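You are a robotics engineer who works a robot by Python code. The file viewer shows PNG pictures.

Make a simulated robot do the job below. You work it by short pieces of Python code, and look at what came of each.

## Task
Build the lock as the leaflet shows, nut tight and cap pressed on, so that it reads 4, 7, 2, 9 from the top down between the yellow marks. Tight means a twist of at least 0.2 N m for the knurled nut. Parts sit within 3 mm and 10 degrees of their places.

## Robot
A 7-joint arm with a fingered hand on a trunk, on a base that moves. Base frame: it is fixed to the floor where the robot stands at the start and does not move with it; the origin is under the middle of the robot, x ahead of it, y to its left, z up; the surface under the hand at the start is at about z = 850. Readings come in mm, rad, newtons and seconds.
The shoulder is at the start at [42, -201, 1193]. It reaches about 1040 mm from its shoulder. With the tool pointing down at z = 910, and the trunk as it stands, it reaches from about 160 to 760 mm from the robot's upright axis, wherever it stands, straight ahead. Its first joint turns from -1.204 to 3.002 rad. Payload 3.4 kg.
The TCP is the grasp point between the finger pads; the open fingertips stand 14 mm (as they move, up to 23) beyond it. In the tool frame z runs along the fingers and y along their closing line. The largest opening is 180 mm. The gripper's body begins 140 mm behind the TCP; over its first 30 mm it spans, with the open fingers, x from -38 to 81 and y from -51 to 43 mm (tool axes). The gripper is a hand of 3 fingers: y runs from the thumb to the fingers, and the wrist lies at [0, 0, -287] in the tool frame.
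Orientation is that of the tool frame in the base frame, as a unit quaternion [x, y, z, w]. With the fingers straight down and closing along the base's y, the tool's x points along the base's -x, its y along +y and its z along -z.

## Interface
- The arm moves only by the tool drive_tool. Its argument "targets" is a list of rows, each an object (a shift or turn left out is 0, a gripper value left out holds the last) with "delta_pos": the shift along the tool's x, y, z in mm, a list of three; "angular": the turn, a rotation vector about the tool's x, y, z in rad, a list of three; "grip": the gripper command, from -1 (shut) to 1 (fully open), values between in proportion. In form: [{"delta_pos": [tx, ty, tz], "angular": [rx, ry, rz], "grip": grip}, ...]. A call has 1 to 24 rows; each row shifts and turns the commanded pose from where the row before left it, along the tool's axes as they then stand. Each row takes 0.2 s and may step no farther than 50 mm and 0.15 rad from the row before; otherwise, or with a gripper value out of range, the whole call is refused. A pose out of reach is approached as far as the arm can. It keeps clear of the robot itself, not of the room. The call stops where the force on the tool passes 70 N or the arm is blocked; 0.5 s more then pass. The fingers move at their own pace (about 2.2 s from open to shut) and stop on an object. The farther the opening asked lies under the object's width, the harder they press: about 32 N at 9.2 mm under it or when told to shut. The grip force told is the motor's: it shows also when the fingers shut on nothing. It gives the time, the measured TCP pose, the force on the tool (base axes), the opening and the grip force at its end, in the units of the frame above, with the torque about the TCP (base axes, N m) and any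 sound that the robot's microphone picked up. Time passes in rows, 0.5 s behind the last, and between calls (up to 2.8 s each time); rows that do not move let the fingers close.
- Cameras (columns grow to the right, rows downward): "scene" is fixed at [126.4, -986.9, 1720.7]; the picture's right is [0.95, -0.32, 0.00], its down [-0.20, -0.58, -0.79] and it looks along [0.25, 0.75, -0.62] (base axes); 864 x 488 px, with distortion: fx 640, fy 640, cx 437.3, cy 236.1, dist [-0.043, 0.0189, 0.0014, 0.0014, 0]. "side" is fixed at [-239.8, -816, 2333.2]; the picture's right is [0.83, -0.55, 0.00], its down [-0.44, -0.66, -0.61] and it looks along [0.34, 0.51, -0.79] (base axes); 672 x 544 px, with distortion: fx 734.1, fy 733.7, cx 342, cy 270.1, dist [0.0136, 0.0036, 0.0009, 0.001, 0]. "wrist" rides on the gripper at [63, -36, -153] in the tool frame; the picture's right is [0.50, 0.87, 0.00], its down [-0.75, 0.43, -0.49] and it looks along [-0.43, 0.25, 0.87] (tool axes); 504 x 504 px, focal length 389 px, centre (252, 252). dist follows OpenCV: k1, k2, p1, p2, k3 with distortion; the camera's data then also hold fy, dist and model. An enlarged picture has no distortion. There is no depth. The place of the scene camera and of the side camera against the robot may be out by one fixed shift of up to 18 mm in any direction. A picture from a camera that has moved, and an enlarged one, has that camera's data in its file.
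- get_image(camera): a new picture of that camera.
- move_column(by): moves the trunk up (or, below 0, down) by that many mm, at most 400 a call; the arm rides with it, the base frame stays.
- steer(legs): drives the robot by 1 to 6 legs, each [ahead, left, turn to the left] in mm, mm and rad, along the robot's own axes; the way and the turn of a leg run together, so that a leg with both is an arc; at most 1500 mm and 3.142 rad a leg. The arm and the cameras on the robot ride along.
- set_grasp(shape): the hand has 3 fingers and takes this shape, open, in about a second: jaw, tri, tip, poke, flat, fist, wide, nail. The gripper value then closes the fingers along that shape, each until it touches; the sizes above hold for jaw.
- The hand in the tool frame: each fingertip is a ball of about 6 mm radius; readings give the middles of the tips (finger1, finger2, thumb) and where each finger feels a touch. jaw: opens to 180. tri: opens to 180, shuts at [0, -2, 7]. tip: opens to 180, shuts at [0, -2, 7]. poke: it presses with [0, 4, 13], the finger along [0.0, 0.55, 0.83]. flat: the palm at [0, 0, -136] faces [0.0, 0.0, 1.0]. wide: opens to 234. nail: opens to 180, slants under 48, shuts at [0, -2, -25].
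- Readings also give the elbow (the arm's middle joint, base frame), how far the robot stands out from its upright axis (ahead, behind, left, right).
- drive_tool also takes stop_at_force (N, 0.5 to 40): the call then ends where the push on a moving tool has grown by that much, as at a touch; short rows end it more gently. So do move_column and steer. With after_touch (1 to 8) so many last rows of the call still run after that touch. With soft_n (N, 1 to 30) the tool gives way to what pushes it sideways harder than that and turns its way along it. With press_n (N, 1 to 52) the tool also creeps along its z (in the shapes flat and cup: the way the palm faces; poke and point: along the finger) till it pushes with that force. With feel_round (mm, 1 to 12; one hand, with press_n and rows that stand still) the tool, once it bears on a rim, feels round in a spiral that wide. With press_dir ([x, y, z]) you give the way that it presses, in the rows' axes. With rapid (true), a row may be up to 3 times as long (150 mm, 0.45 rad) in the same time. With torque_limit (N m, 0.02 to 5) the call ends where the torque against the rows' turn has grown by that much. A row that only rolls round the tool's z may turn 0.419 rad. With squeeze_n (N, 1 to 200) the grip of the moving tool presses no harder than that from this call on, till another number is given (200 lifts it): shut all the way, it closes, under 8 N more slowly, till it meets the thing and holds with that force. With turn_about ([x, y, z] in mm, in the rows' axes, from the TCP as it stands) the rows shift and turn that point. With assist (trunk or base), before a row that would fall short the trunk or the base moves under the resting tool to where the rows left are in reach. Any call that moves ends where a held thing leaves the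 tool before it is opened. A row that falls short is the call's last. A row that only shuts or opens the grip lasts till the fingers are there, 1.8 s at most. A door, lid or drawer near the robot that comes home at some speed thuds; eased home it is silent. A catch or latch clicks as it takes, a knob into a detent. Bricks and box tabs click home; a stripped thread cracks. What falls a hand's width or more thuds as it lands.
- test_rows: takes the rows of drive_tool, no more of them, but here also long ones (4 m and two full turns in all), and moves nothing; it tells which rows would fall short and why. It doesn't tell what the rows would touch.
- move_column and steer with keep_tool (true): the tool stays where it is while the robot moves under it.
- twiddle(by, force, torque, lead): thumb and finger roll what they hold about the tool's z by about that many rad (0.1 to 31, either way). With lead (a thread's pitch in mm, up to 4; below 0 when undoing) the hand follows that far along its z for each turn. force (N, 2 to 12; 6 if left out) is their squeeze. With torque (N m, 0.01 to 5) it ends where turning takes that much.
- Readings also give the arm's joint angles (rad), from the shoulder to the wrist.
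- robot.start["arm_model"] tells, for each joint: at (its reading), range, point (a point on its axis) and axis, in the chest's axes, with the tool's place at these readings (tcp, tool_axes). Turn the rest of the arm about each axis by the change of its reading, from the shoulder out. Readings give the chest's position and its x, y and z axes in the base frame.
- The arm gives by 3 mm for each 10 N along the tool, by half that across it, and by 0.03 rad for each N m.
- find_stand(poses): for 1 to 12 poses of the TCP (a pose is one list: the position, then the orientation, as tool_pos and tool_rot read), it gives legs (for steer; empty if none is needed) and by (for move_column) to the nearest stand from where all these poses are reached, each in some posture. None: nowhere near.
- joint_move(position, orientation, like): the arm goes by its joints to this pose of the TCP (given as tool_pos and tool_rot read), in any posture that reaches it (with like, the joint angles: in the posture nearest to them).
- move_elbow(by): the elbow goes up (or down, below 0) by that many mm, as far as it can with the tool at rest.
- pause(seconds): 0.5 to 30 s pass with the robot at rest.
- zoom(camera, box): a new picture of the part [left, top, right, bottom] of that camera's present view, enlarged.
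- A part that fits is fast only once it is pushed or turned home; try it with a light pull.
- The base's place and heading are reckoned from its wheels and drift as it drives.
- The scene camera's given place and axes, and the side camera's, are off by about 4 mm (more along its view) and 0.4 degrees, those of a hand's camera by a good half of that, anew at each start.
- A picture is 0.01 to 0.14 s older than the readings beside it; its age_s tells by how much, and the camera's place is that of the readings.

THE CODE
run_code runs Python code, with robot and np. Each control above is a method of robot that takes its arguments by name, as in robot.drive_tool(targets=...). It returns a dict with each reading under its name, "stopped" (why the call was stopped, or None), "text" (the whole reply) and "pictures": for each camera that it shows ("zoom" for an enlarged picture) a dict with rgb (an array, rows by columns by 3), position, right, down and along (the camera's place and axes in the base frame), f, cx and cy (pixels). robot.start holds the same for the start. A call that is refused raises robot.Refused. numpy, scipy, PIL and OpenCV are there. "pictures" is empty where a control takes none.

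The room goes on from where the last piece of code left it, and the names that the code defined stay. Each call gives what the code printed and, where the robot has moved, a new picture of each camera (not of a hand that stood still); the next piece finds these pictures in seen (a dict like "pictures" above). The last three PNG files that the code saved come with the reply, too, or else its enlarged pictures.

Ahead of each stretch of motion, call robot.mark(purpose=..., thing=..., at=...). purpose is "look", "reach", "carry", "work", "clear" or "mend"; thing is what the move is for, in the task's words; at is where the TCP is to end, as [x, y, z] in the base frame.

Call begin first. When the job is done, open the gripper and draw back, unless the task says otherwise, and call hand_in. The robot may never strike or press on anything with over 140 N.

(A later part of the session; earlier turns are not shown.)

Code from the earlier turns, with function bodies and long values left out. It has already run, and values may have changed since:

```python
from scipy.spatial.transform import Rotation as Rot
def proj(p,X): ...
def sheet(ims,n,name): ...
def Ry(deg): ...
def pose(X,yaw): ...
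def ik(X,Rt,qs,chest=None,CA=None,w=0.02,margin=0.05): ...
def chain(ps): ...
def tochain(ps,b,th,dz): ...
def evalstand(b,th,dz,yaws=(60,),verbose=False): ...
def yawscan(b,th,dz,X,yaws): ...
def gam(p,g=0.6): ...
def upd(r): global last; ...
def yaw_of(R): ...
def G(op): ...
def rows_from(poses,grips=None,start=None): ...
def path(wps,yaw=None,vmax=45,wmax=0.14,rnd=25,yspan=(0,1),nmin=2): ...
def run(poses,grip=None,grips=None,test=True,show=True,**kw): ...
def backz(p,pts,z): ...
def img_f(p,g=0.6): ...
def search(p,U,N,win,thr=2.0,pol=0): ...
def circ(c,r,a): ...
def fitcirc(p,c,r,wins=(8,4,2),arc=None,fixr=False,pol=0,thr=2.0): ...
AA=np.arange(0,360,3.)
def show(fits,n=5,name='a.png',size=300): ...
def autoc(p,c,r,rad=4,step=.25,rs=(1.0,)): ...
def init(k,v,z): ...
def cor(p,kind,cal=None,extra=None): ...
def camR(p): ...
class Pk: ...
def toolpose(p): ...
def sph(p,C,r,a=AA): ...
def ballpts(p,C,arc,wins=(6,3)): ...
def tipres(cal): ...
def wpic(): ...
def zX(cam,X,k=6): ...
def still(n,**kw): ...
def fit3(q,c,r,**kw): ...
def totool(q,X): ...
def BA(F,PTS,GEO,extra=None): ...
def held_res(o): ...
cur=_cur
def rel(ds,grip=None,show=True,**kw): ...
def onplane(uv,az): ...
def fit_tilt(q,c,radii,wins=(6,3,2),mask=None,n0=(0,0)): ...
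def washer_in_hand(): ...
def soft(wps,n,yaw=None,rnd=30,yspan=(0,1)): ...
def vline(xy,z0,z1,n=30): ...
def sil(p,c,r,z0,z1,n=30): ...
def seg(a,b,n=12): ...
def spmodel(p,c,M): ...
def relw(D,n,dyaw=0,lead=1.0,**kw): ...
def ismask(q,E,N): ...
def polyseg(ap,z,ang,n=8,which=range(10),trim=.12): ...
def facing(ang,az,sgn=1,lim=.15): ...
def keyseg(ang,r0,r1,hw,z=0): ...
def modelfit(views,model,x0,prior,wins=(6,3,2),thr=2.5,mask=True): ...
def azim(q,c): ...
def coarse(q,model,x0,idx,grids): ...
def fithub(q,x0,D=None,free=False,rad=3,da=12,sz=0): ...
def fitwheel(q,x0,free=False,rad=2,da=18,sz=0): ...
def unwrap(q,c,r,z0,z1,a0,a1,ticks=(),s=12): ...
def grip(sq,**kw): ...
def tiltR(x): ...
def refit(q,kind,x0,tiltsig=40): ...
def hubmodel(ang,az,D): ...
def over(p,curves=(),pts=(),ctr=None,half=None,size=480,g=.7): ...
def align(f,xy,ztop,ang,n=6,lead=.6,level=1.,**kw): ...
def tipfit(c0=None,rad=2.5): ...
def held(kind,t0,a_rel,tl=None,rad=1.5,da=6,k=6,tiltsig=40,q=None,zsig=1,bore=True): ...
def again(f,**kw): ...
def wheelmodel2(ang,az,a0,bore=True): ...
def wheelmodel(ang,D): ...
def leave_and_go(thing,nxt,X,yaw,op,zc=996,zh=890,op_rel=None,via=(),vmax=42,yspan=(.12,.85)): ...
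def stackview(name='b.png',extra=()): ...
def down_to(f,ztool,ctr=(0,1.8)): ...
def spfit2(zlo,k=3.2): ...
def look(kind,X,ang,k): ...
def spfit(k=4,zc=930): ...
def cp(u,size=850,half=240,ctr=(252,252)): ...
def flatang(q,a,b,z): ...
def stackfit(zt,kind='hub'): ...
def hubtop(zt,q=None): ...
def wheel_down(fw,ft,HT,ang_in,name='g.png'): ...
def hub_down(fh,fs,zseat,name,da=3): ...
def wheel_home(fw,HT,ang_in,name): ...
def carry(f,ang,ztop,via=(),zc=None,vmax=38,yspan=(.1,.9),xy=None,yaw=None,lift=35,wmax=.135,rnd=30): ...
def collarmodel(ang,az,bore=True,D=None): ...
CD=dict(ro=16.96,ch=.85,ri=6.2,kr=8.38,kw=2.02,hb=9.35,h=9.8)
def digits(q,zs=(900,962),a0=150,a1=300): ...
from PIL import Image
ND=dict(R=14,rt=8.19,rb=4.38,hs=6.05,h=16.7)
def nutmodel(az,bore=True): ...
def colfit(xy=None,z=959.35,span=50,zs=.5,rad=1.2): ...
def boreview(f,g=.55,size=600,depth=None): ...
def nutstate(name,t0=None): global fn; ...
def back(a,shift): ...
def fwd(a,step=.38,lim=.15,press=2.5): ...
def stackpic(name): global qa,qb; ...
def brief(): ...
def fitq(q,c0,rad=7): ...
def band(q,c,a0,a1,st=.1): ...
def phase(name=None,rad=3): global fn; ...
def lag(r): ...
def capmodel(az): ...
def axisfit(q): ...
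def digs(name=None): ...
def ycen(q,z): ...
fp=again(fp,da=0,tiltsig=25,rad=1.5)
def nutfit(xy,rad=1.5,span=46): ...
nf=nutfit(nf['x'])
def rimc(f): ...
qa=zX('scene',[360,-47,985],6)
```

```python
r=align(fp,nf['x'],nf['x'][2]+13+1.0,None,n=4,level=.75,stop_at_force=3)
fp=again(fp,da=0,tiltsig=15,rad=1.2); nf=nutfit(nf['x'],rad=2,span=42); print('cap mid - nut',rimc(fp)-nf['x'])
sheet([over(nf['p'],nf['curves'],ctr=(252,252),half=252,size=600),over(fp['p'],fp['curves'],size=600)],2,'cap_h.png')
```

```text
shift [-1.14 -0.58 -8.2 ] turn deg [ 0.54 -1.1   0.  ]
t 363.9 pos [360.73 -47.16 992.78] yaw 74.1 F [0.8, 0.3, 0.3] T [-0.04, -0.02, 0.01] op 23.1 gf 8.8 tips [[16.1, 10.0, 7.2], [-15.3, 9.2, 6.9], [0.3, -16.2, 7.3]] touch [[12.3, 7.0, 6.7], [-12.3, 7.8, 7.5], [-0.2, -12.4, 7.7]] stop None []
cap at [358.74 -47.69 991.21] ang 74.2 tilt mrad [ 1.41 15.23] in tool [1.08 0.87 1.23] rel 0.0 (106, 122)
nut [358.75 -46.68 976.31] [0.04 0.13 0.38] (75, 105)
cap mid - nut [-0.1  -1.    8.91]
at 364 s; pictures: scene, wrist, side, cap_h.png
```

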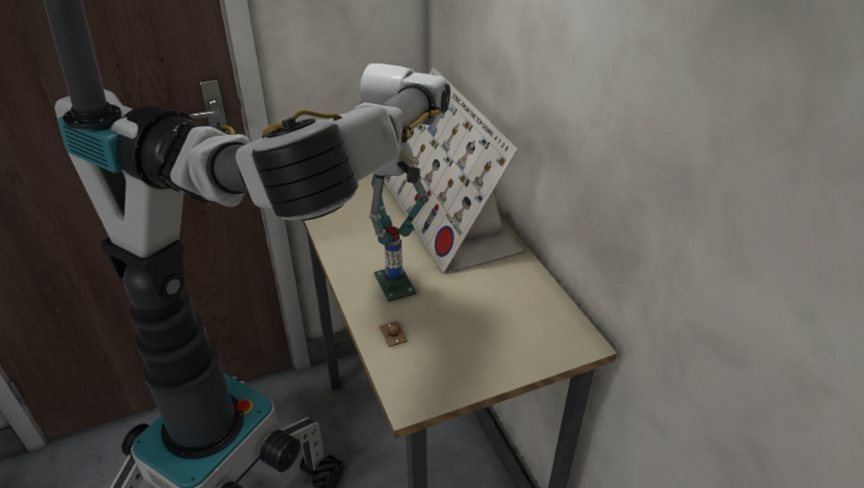

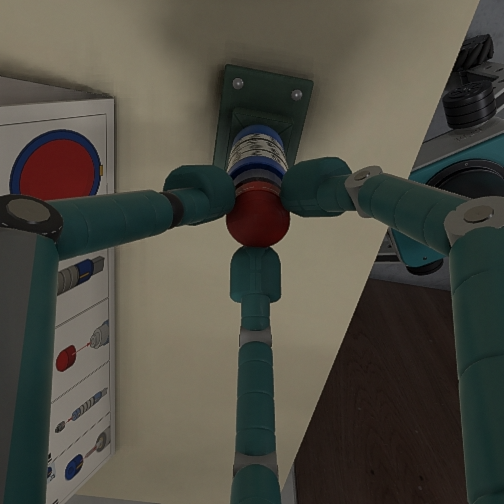

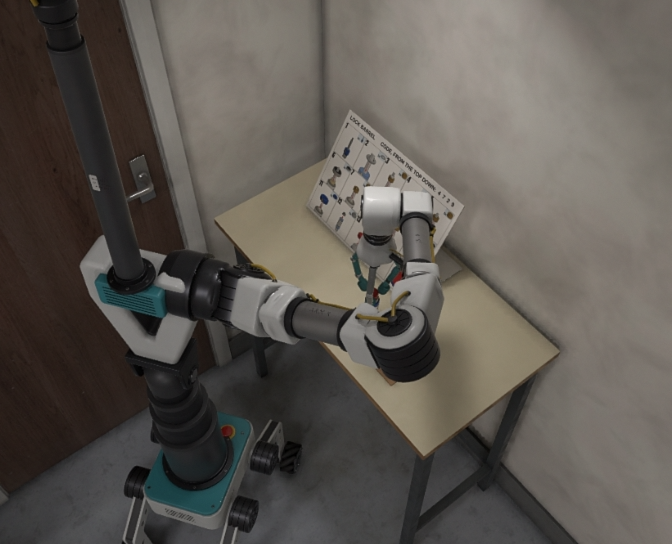

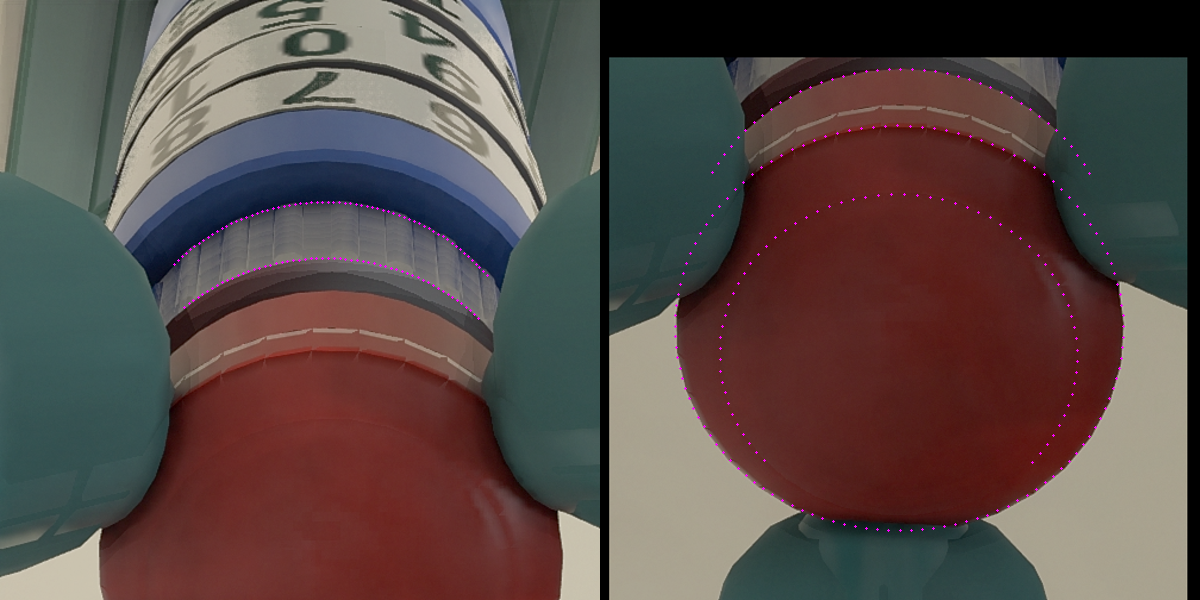

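```python
r=relw([0.1,0.85,-8.5],7,lead=.25,stop_at_force=4)
fp=again(fp,da=0,tiltsig=15,rad=1.2); nf=nutfit(fp['x'],rad=1.2,span=36); print('cap mid - nut',rimc(fp)-nf['x'])
qa=zX('scene',[360,-47,975],6)
sheet([over(nf['p'],nf['curves'],ctr=(252,252),half=252,size=600),over(qa,[],ctr=proj(qa,np.array([[360,-47,975.]]))[0],half=90,size=600)],2,'cap_i.png')
```

```text
t 365.8 pos [360.59 -47.43 986.36] yaw 74.1 F [-0.3, 0.1, 2.5] T [0.01, 0.01, 0.03] op 22.9 gf 9.6 tips [[16.1, 10.0, 7.2], [-16.2, 8.9, 7.5], [0.3, -16.2, 7.3]] touch [[13.3, 7.7, 7.1], [-11.7, 7.9, 6.8], [1.4, -12.6, 7.8]] stop stopped in row 7: the force on the tool changed by as much as was asked; the commanded pose now lies on the row's line, as far along as the tool got []
cap at [359.26 -48.79 984.89] ang 74.1 tilt mrad [-10.8    6.63] in tool [0.95 0.9  0.91] rel 0.0 (100, 126)
nut [359.55 -48.63 976.39] [0.05 0.13 0.38] (71, 106)
cap mid - nut [-0.33 -0.23  2.51]
at 366 s; pictures: scene, wrist, side, cap_i.png
```

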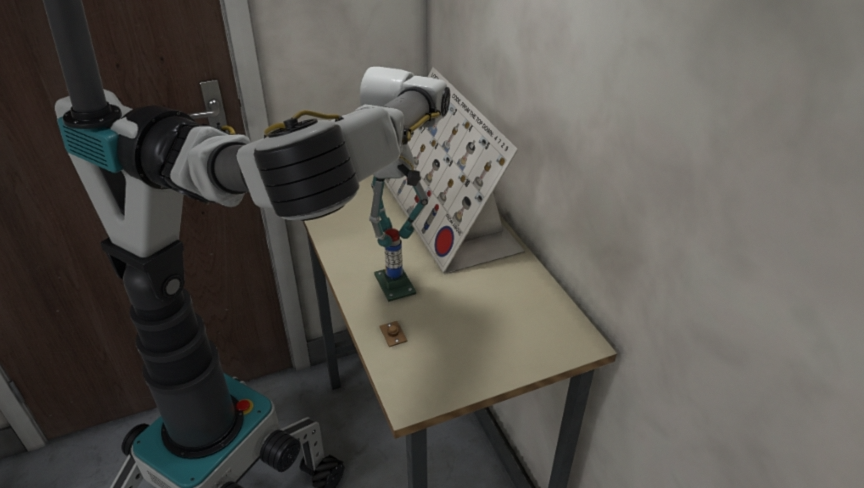

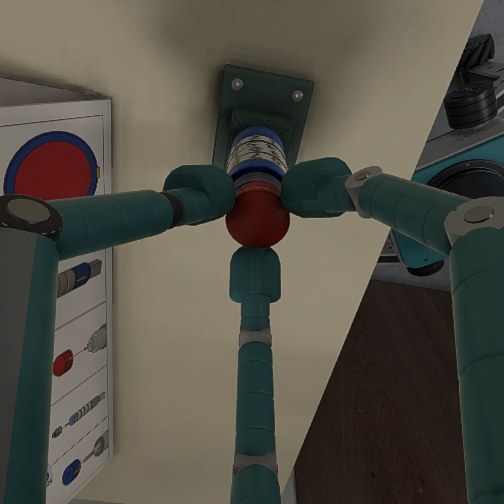

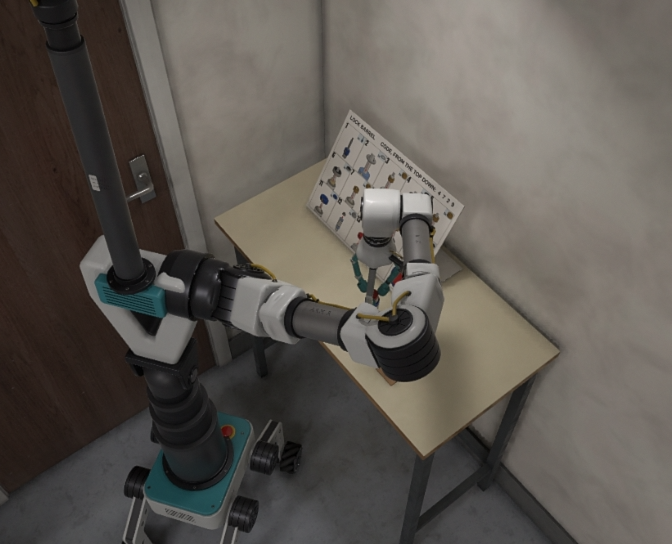

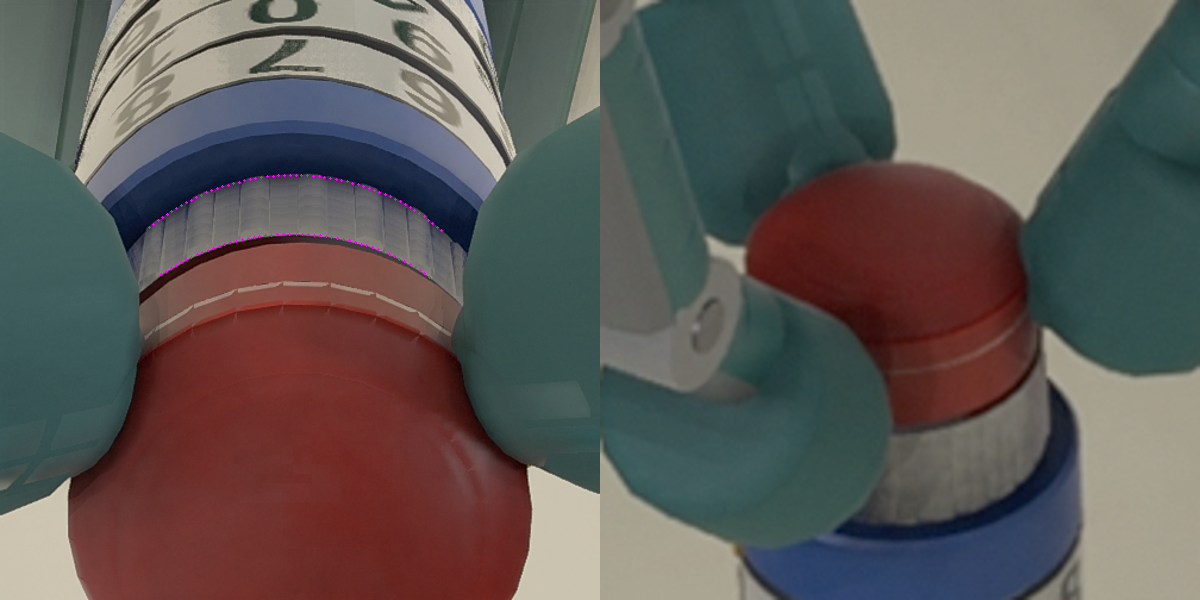

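```python
robot.mark(purpose="work",thing="red cap",at=[360.5,-47.4,984.5])
r=upd(robot.drive_tool(targets=still(6),press_n=11)); print(r['text'])
fp=held('cap',fp['t']-[0,0,1],0,tl=fp['tl'],da=0,tiltsig=15,rad=1.5,zsig=2); nf=nutfit(fp['x'],rad=1.2,span=36); print('cap mid - nut',rimc(fp)-nf['x'])
qa=zX('scene',[360,-47,975],6)
sheet([over(nf['p'],nf['curves'],ctr=(252,252),half=252,size=600),over(qa,[],ctr=proj(qa,np.array([[360,-47,975.]]))[0],half=90,size=600)],2,'cap_j.png')
```

```text
time: 367.3
tool_pos: [361.0, -46.5, 983.9]
tool_rot: [-0.602, 0.798, 0.009, 0.011]
wrist_force: [0.2, -0.9, 9.4]
mean force: [0.5, -0.21, 6.75]
torque: [-0.02, -0.05, 0.02]
opening: 25.1
grasp_force: 8.7
shape: tip
fingertips: [[16.4, 8.5, 6.5], [-14.5, 10.9, 5.1], [0.3, -16.2, 7.3]]
touch: [[12.7, 8.0, 5.7], [-11.4, 8.5, 6.2], [1.2, -13.5, 5.5]]
joint angles: [0.813, 2.15, -0.782, 2.269, -1.213, 1.312, 1.23]
elbow: [181.8, -354.5, 1347.0]
joints allow a turn about the tool's z of: [2.094, -4.189]
trunk travel left (down, up): [-294.0, 248.0]
robot x, y, heading: [-112.2, 99.6, 0.7]
stands out: [322.0, 285.0, 263.0, 619.0]
chest position: [-88.9, 109.3, 1188.6]
chest axes: [[0.7609, 0.6442, -0.0775], [-0.6459, 0.7634, 0.0051], [0.0625, 0.0462, 0.997]]
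cap at [359.48 -47.75 985.22] ang 74.1 tilt mrad [-9.28 -4.74] in tool [ 1.07  0.81 -1.58] rel 0.0 (97, 121)
nut [359.85 -47.38 976.34] [0.05 0.14 0.39] (60, 94)
cap mid - nut [-0.34 -0.43  2.88]
at 367 s; pictures: scene, wrist, side, cap_j.png
```

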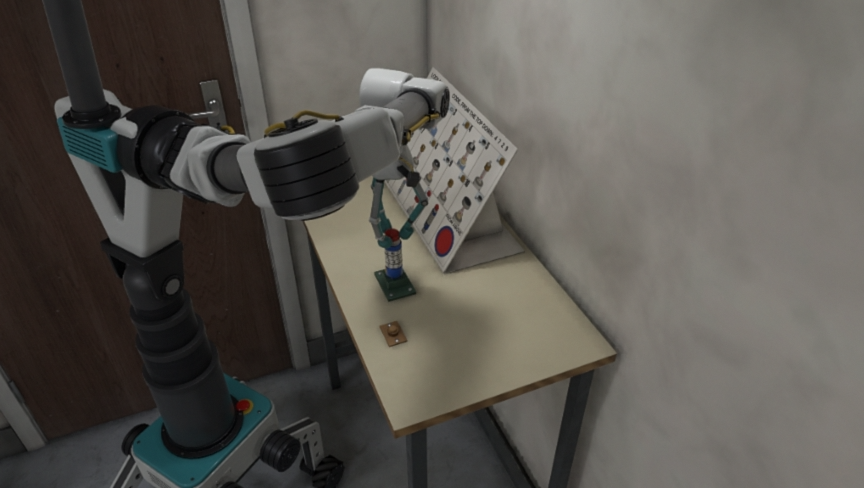

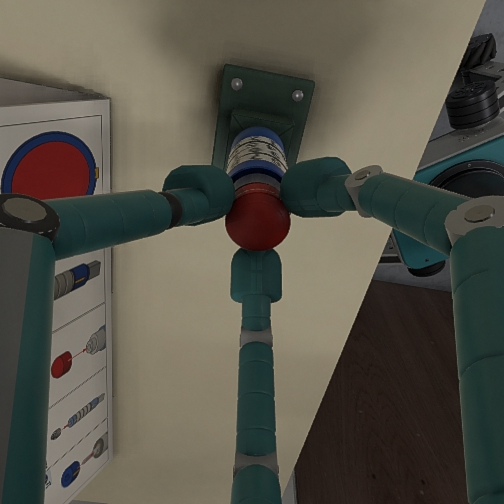

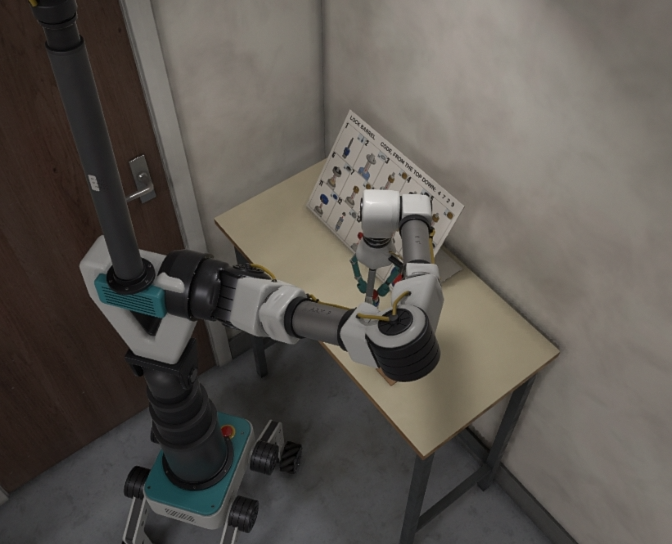

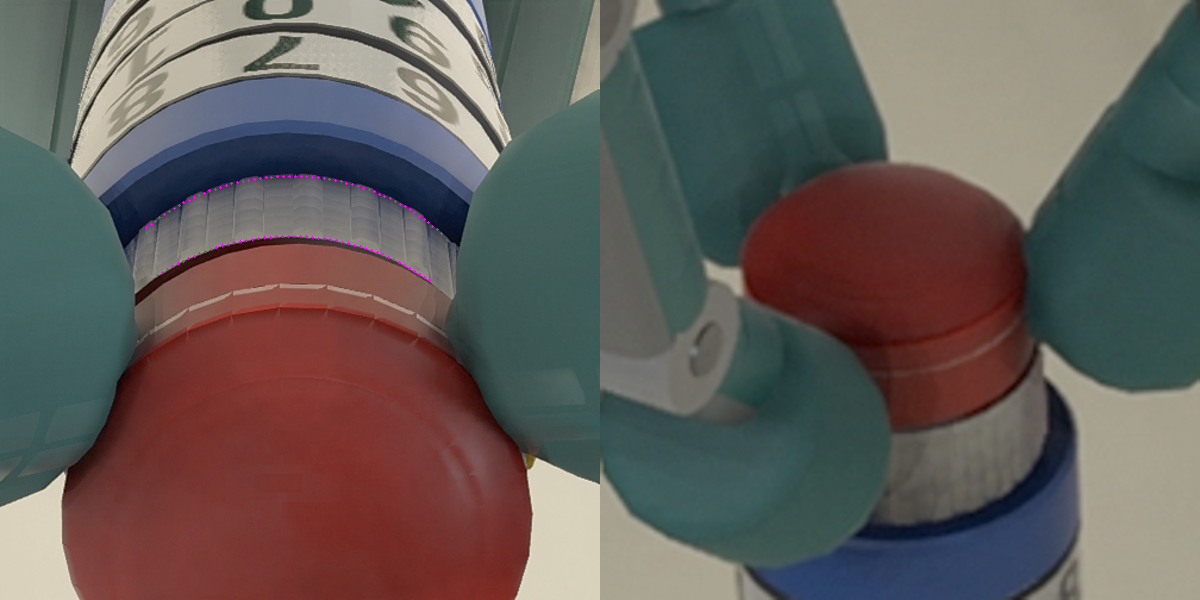

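```python
tp,Rt=toolpose(fp['p']); R0=Rot.from_matrix(Rt); R1=Ry(yaw_of(R0)); rv=(R1*R0.inv()).as_rotvec()
tg=np.r_[nf['x'][:2]-R1.apply([0,-.8,0])[:2],1005]; print(tp,tg)
robot.mark(purpose="reach",thing="red cap",at=[float(tg[0]),float(tg[1]),999])
upd(robot.drive_tool(targets=still(1,grip=G(34))))
poses=[(tp+(tg-tp)*a,Rot.from_rotvec(rv*a)*R0) for a in (.3,.75,1.)]
rows=rows_from(poses,start=(tp,R0))+still(1)+still(1,grip=G(3))
r=upd(robot.drive_tool(targets=rows,squeeze_n=10)); brief()
qa=zX('scene',[360,-47,985],6); qw=zX('wrist',[360,-47,985],5)
sheet([Image.fromarray(gam(qw,.6)['rgb']).resize((600,600)),over(qa,[],ctr=proj(qa,np.array([[360,-47,985.]]))[0],half=110,size=600)],2,'cap_k.png')
```

```text
[360.57 -46.91 983.67] [ 359.08  -47.16 1005.  ]
t 373.0 pos [ 358.8   -47.01 1002.15] yaw 74.2 F [-0.5, 0.2, 0.2] T [-0.01, -0.01, 0.01] op 0.0 gf 10.0 tips [[4.3, 4.2, 8.4], [-5.3, 2.5, 6.2], [0.0, -3.2, 7.3]] touch None stop None ['mean force: [-0.1, -0.17, -0.07]']
at 373 s; pictures: scene, wrist, side, cap_k.png
```

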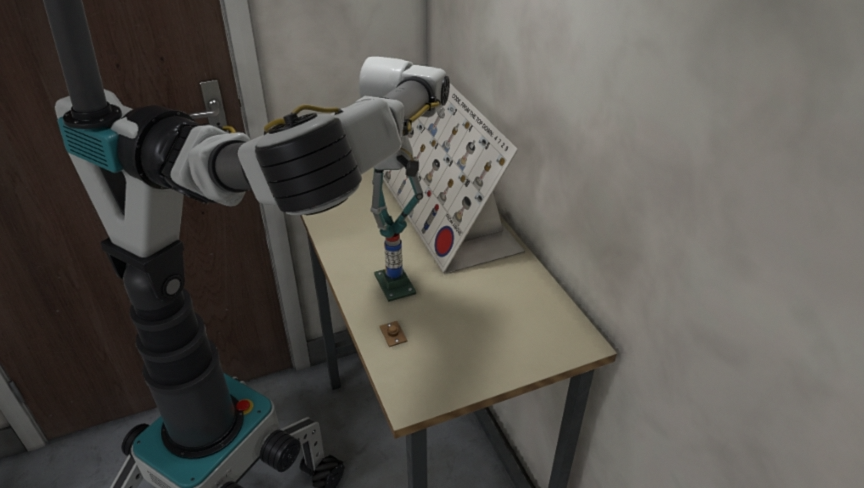

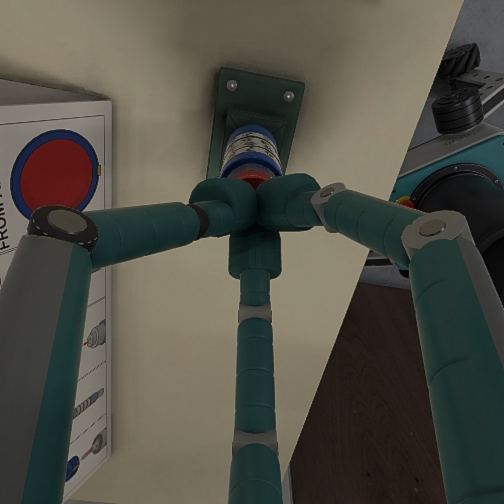

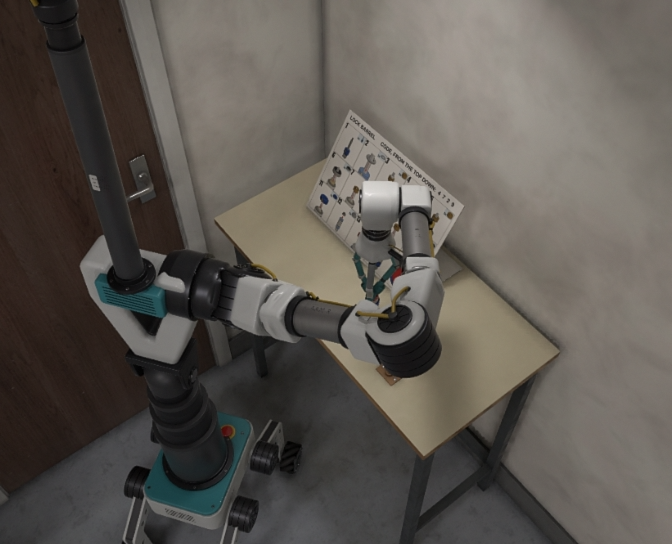

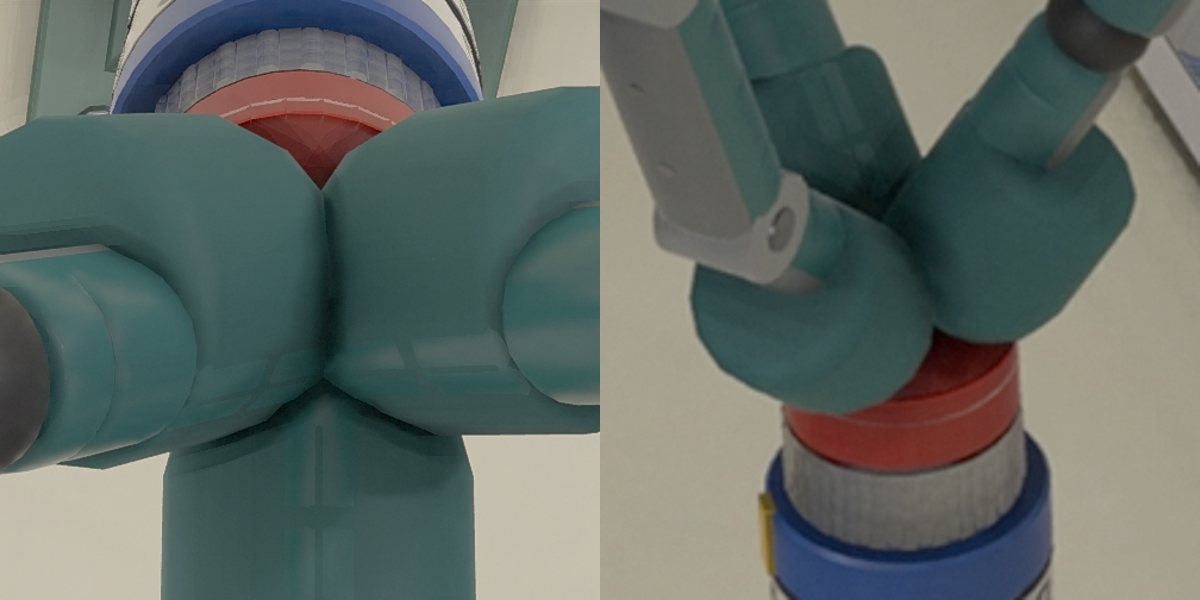

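```python
nf=nutfit([360,-47.5],rad=2.5,span=40); t=totool(nf['p'],nf['x']); print('nut in tool',t)
capq0=zX('scene',[360,-47,975],6)
robot.mark(purpose="work",thing="red cap",at=[359.8,-47.2,995])
dx,dy=t[0]-(-.2),t[1]-0.2
r=rel([(dx*.6,dy*.6,.5),(dx*.4,dy*.4,1.5),(0,0,2),(0,0,2),(0,0,2)],stop_at_force=4)
r=upd(robot.drive_tool(targets=still(8),press_n=25)); print(r['text'])
qa=zX('scene',[360,-47,975],6); qw=zX('wrist',[360,-47,975],5)
sheet([Image.fromarray(gam(qw,.6)['rgb']).resize((600,600)),over(qa,[],ctr=proj(qa,np.array([[360,-47,975.]]))[0],half=90,size=600)],2,'cap_l.png')
```

```text
nut [359.9  -46.58 976.35] [0.05 0.11 0.39] (87, 114)
nut in tool [-0.7  -1.04 25.85]
t 374.3 pos [ 359.79  -47.5  1001.17] yaw 74.1 F [-0.8, 0.1, 2.0] T [0.01, 0.02, 0.01] op 0.0 gf 10.1 tips [[4.0, 2.9, 6.6], [-4.4, 3.2, 7.3], [0.0, -3.2, 7.3]] touch None stop stopped in row 4: the force on the tool changed by as much as was asked; the commanded pose now lies on the row's line, as far along as the tool got []
time: 376.3
tool_pos: [359.1, -47.1, 1000.6]
tool_rot: [-0.603, 0.798, 0.002, 0.001]
wrist_force: [-0.2, -1.5, 24.8]
mean force: [-0.79, -0.82, 20.38]
torque: [-0.01, 0.03, 0.0]
opening: 0.0
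grasp_force: 10.4
shape: tip
fingertips: [[4.0, 2.9, 6.6], [-4.4, 3.2, 7.3], [0.0, -3.2, 7.3]]
touch: [[2.1, 1.6, 10.8], [-3.2, 1.0, 10.2], -]
joint angles: [0.789, 2.15, -0.719, 2.251, -1.185, 1.365, 1.234]
elbow: [182.9, -351.7, 1348.7]
joints allow a turn about the tool's z of: [2.094, -4.363]
trunk travel left (down, up): [-294.0, 248.0]
robot x, y, heading: [-112.2, 99.5, 0.7]
stands out: [325.0, 285.0, 263.0, 616.0]
chest position: [-91.0, 110.1, 1188.3]
chest axes: [[0.7611, 0.6441, -0.0763], [-0.6459, 0.7635, 0.003], [0.0602, 0.047, 0.9971]]
at 376 s; pictures: scene, wrist, side, cap_l.png
```

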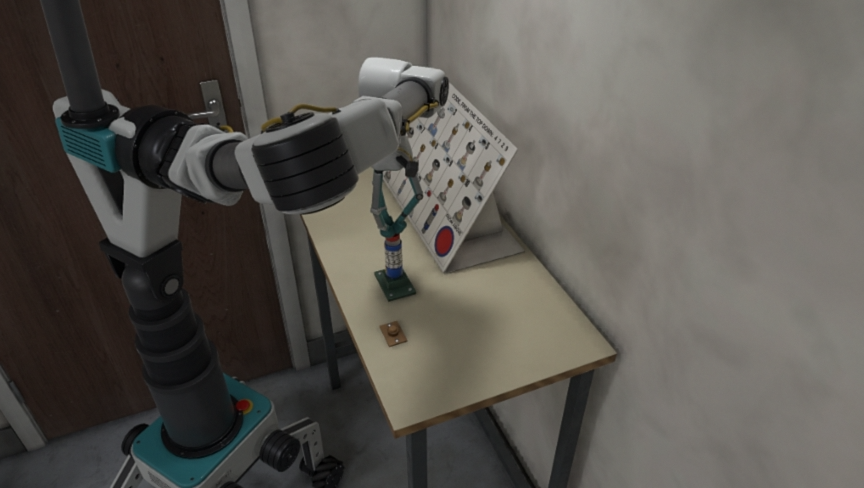

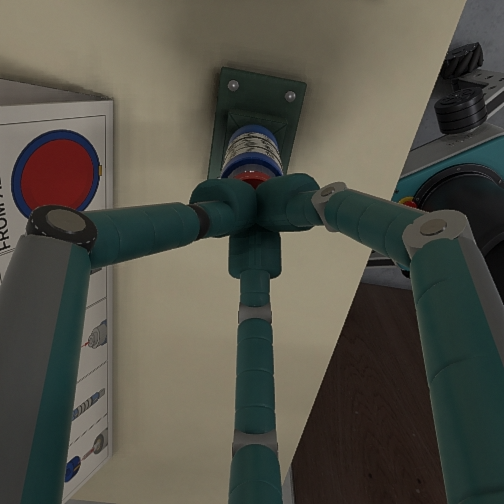

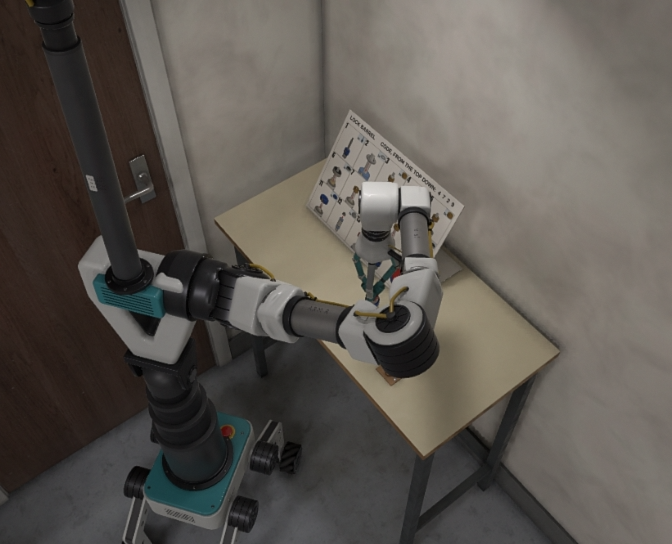

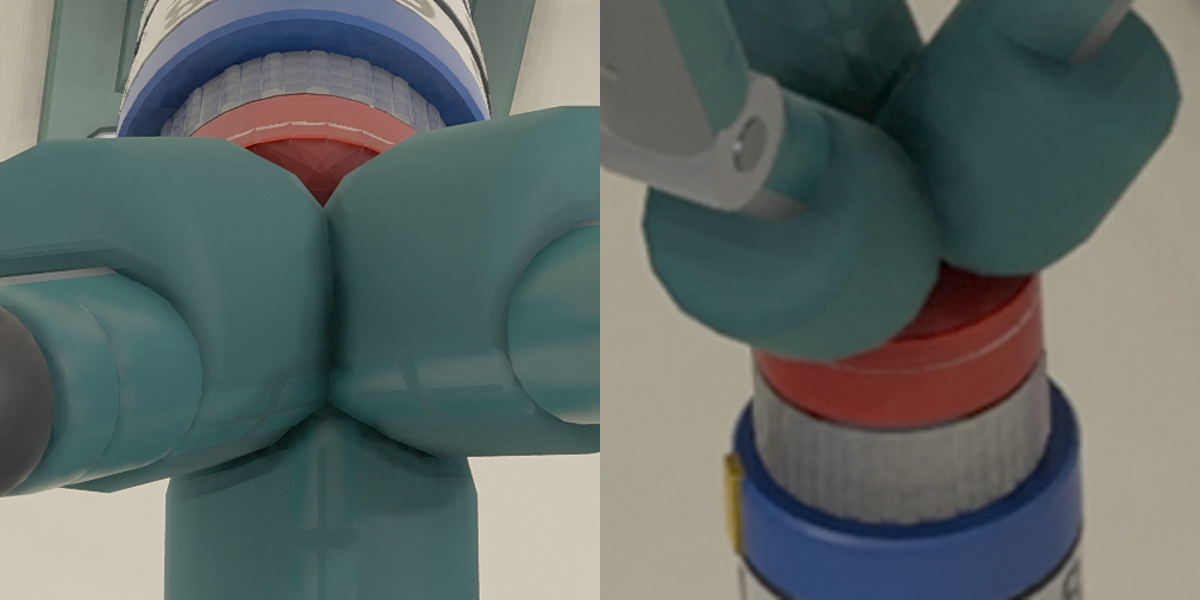

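```python
capq1=qa
r=upd(robot.drive_tool(targets=still(7),press_n=45)); print(r['text'])
capq2=zX('scene',[360,-47,975],6)
sheet([over(q,[],ctr=proj(q,np.array([[358,-56,971.]]))[0],half=45,size=600) for q in (capq0,capq1,capq2)],2,'cap_m.png')
```

```text
time: 377.8
tool_pos: [360.6, -49.1, 999.7]
tool_rot: [-0.602, 0.798, -0.001, 0.003]
wrist_force: [-0.2, -2.0, 44.1]
mean force: [-0.35, -1.7, 39.98]
torque: [-0.03, 0.02, -0.02]
opening: 1.8
grasp_force: 9.9
shape: tip
fingertips: [[3.6, 2.6, 6.2], [-4.1, 3.7, 6.1], [0.6, -3.3, 5.4]]
touch: [[3.5, 2.0, 11.1], [-3.7, 0.9, 9.7], [0.2, -2.8, 9.7]]
joint angles: [0.789, 2.15, -0.726, 2.248, -1.192, 1.358, 1.23]
elbow: [182.9, -351.7, 1348.7]
joints allow a turn about the tool's z of: [2.094, -4.363]
trunk travel left (down, up): [-294.0, 248.0]
robot x, y, heading: [-112.2, 99.5, 0.7]
stands out: [324.0, 285.0, 263.0, 614.0]
chest position: [-93.6, 110.0, 1188.3]
chest axes: [[0.7612, 0.6441, -0.075], [-0.6459, 0.7634, 0.0012], [0.058, 0.0475, 0.9972]]
at 378 s; pictures: scene, wrist, side, cap_m.png
```

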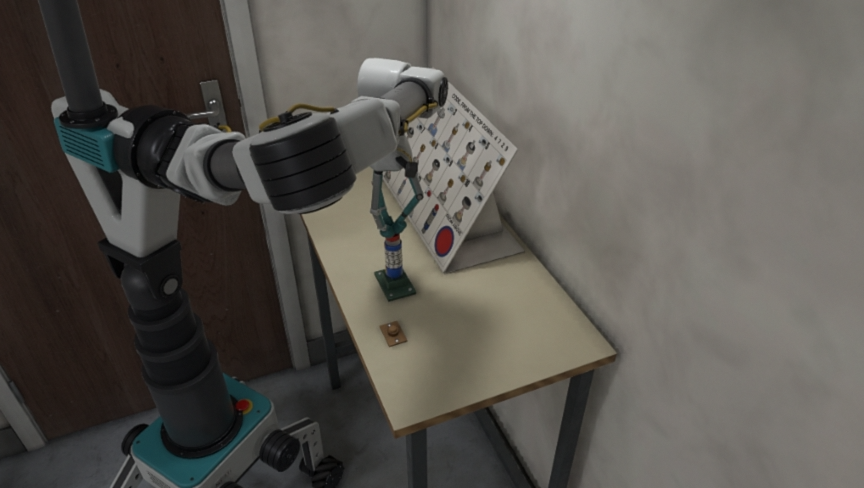

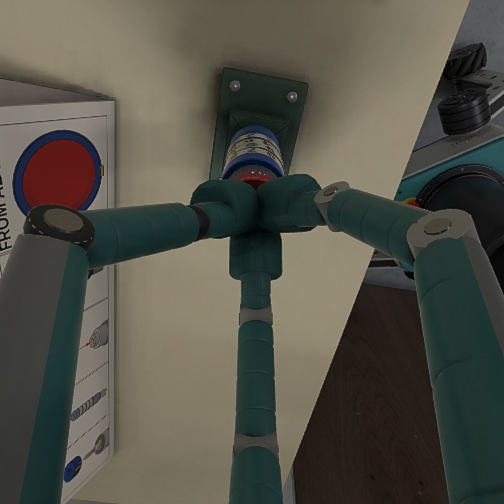

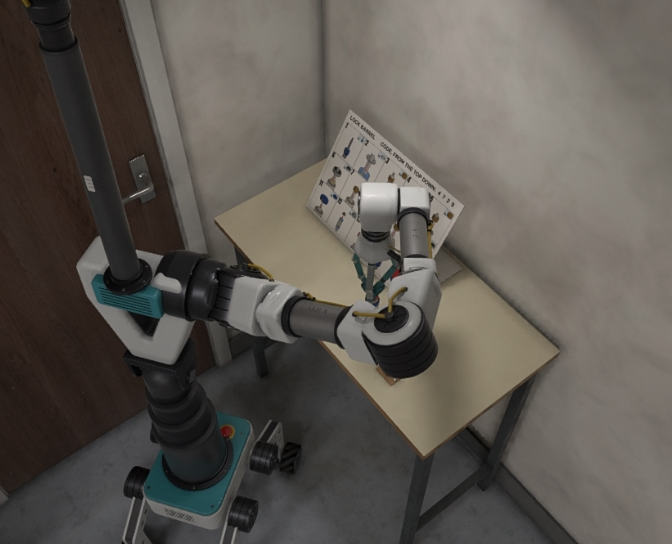

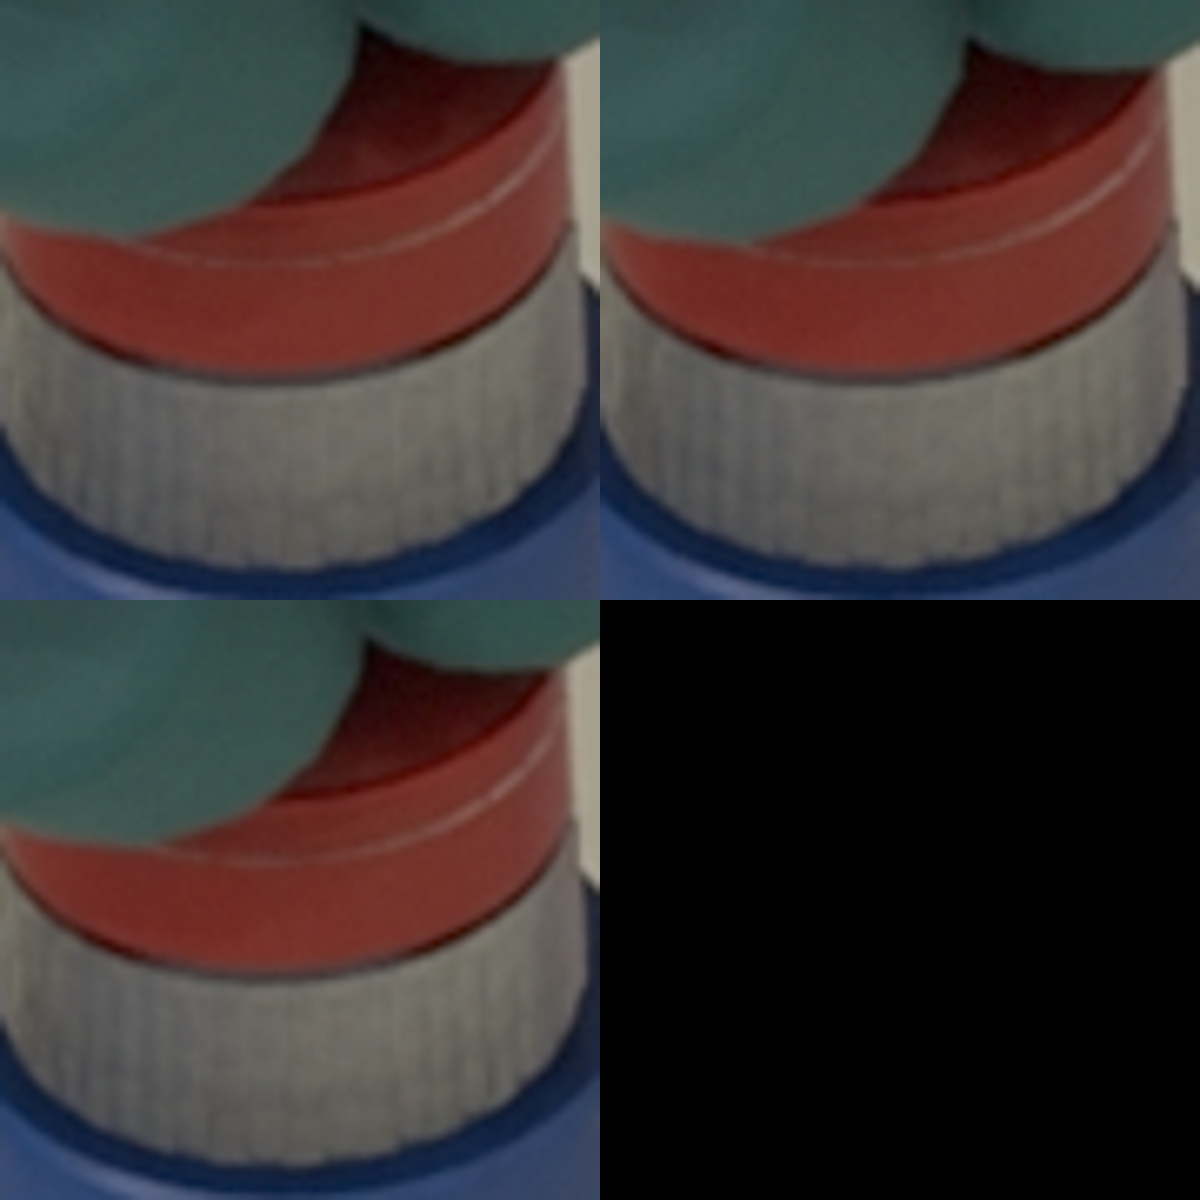

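```python
robot.mark(purpose="reach",thing="red cap",at=[359.8,-47.2,986.5])
r=rel([(0,0,-5),(0,0,-7),(0,0,-5)])
r=upd(robot.drive_tool(targets=still(1,grip=G(39)))); brief()
tp,Rt=toolpose(wpic()); fp=held('cap',(np.array([359.8,-47.3,984.6])-tp)@Rt,0,tl=np.array([0,0,1.])@Rt,rad=3,da=0,tiltsig=5,zsig=1.5)
nf=nutfit(fp['x'],rad=1.2,span=60); print('cap - nut',fp['x'][:3]-nf['x'])
sheet([over(nf['p'],nf['curves']+fp['curves'],ctr=(252,252),half=252,size=600),over(fp['p'],fp['curves'],size=600)],2,'cap_n.png')
```

```text
t 378.7 pos [360.11 -47.75 999.97] yaw 74.2 F [-1.4, 0.7, 6.7] T [0.0, 0.02, -0.02] op 0.2 gf 10.1 tips [[3.9, 3.3, 6.7], [-4.9, 3.2, 6.7], [0.6, -3.3, 5.4]] touch None stop None []
t 380.1 pos [359.49 -47.1  999.87] yaw 74.2 F [0.4, 0.2, 0.6] T [0.0, 0.01, -0.02] op 38.1 gf 0.0 tips [[22.3, 13.2, 7.5], [-22.2, 13.4, 7.0], [0.1, -26.0, 6.4]] touch None stop None ['mean force: [-0.18, -0.2, 0.47]']
cap at [359.54 -47.25 985.08] ang 74.1 tilt mrad [-4.44  0.05] in tool [ 0.48 -0.4  14.55] rel 0.0 (123, 152)
nut [359.44 -46.84 976.21] [0.04 0.1  0.35] (116, 166)
cap - nut [ 0.11 -0.41  8.87]
at 380 s; pictures: scene, wrist, side, cap_n.png
```

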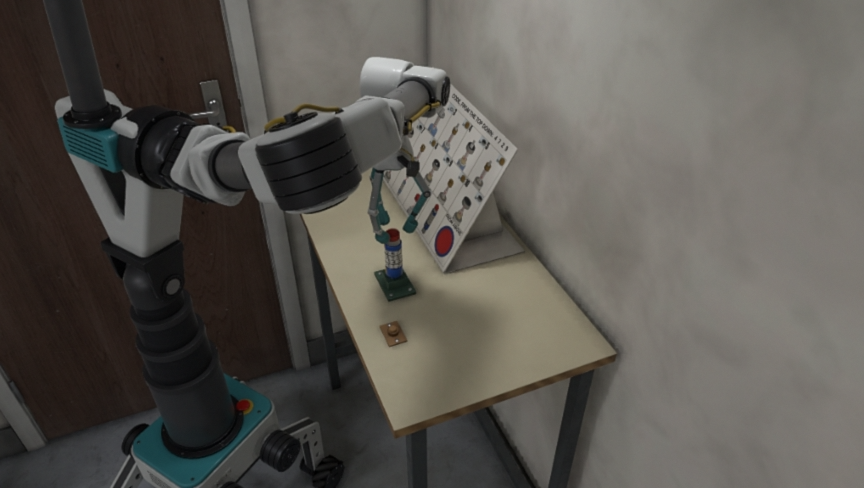

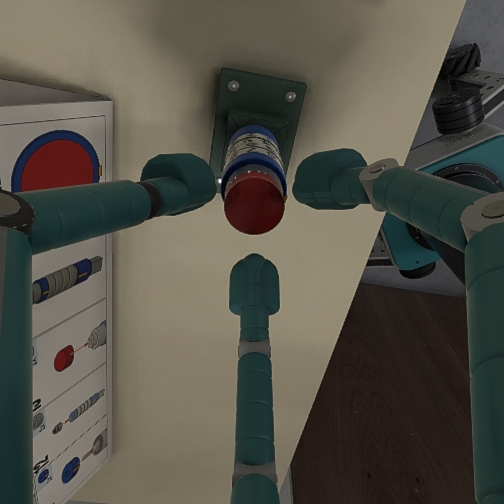

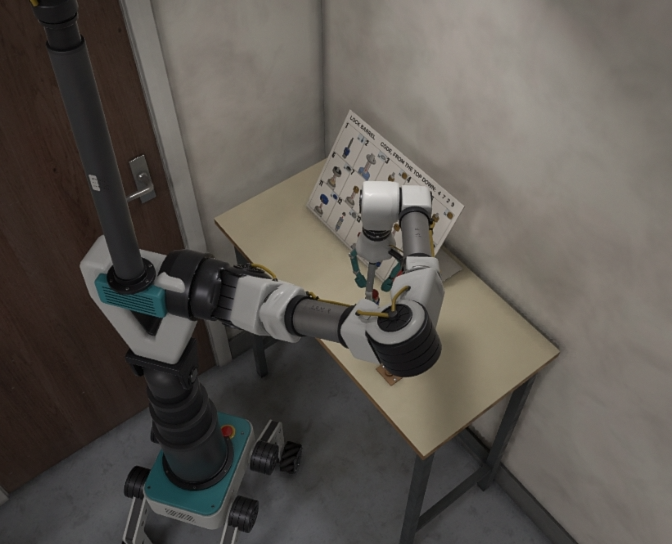

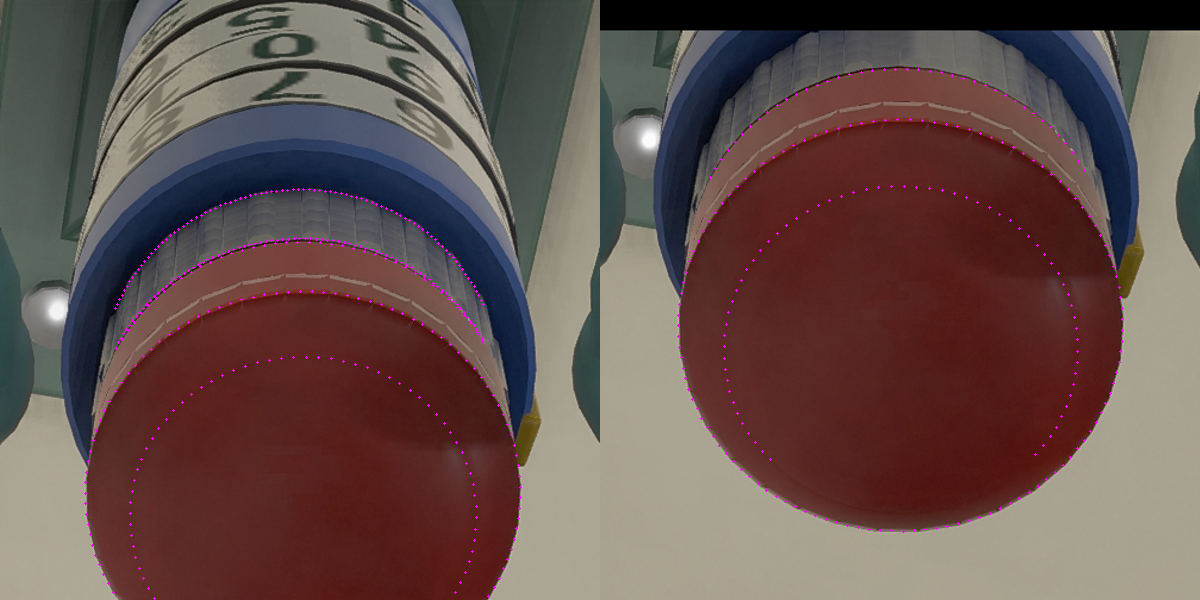

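```python
r=rel([(.2,0,3),(.2,0,5.5),(0,0,3.4),(0,0,1.3)],stop_at_force=3)
fp=held('cap',[0,-.4,1.3],0,tl=fp['tl'],rad=2,da=0,tiltsig=5,zsig=1.5)
r=grip(8)
s0=zX('scene',[359.45,-46.77,935],6); p0=cur()[0]
robot.mark(purpose="work",thing="red cap",at=[float(p0[0]),float(p0[1]),float(p0[2]+3)])
r=upd(robot.drive_tool(targets=[dict(delta_pos=[0,0,-1.5])]*2+still(3))); brief(); print(cur()[0]-p0)
s1=zX('scene',[359.45,-46.77,935],6); C_=np.array([[359.45,-46.77,935]]); cs=[circ([359.45,-46.77,958.5],17,AA[::2]),circ([359.45,-46.77,903],17,AA[::2])]
sheet([over(q,cs,ctr=proj(q,C_)[0],half=190,size=660) for q in (s0,s1)],2,'cap_o.png')
```

```text
t 381.4 pos [358.76 -47.14 983.63] yaw 74.1 F [0.5, 0.0, 0.2] T [0.0, 0.02, 0.04] op 38.3 gf 0.2 tips [[22.3, 13.2, 7.5], [-22.2, 13.4, 7.0], [0.1, -26.0, 6.4]] touch None stop None []
cap at [359.62 -47.81 984.52] ang 74.2 tilt mrad [-4.93  0.44] in tool [ 0.09 -0.53 -1.17] rel 0.0 (126, 161)
t 382.6 pos [359.38 -46.92 982.57] yaw 74.2 F [0.5, -0.1, 0.2] T [-0.01, 0.01, 0.02] op 25.0 gf 7.8 tips [[14.3, 8.4, 7.1], [-15.8, 10.0, 7.6], [0.0, -18.4, 7.1]] touch [[11.0, 6.9, 6.1], [-12.8, 6.9, 6.1], [-0.3, -13.2, 6.6]] stop None ['mean force: [0.1, -0.3, 0.19]']
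t 383.8 pos [359.71 -47.85 985.87] yaw 74.3 F [0.2, 0.2, -2.1] T [0.01, 0.0, 0.0] op 25.0 gf 7.9 tips [[14.3, 8.4, 7.1], [-15.8, 10.0, 7.6], [0.0, -18.4, 7.1]] touch [[11.7, 7.2, 7.0], [-12.8, 6.9, 5.2], [1.0, -14.7, 6.7]] stop None ['mean force: [0.03, -0.19, -1.85]']
[ 0.33 -0.93  3.3 ]
at 384 s; pictures: scene, wrist, side, cap_o.png
```

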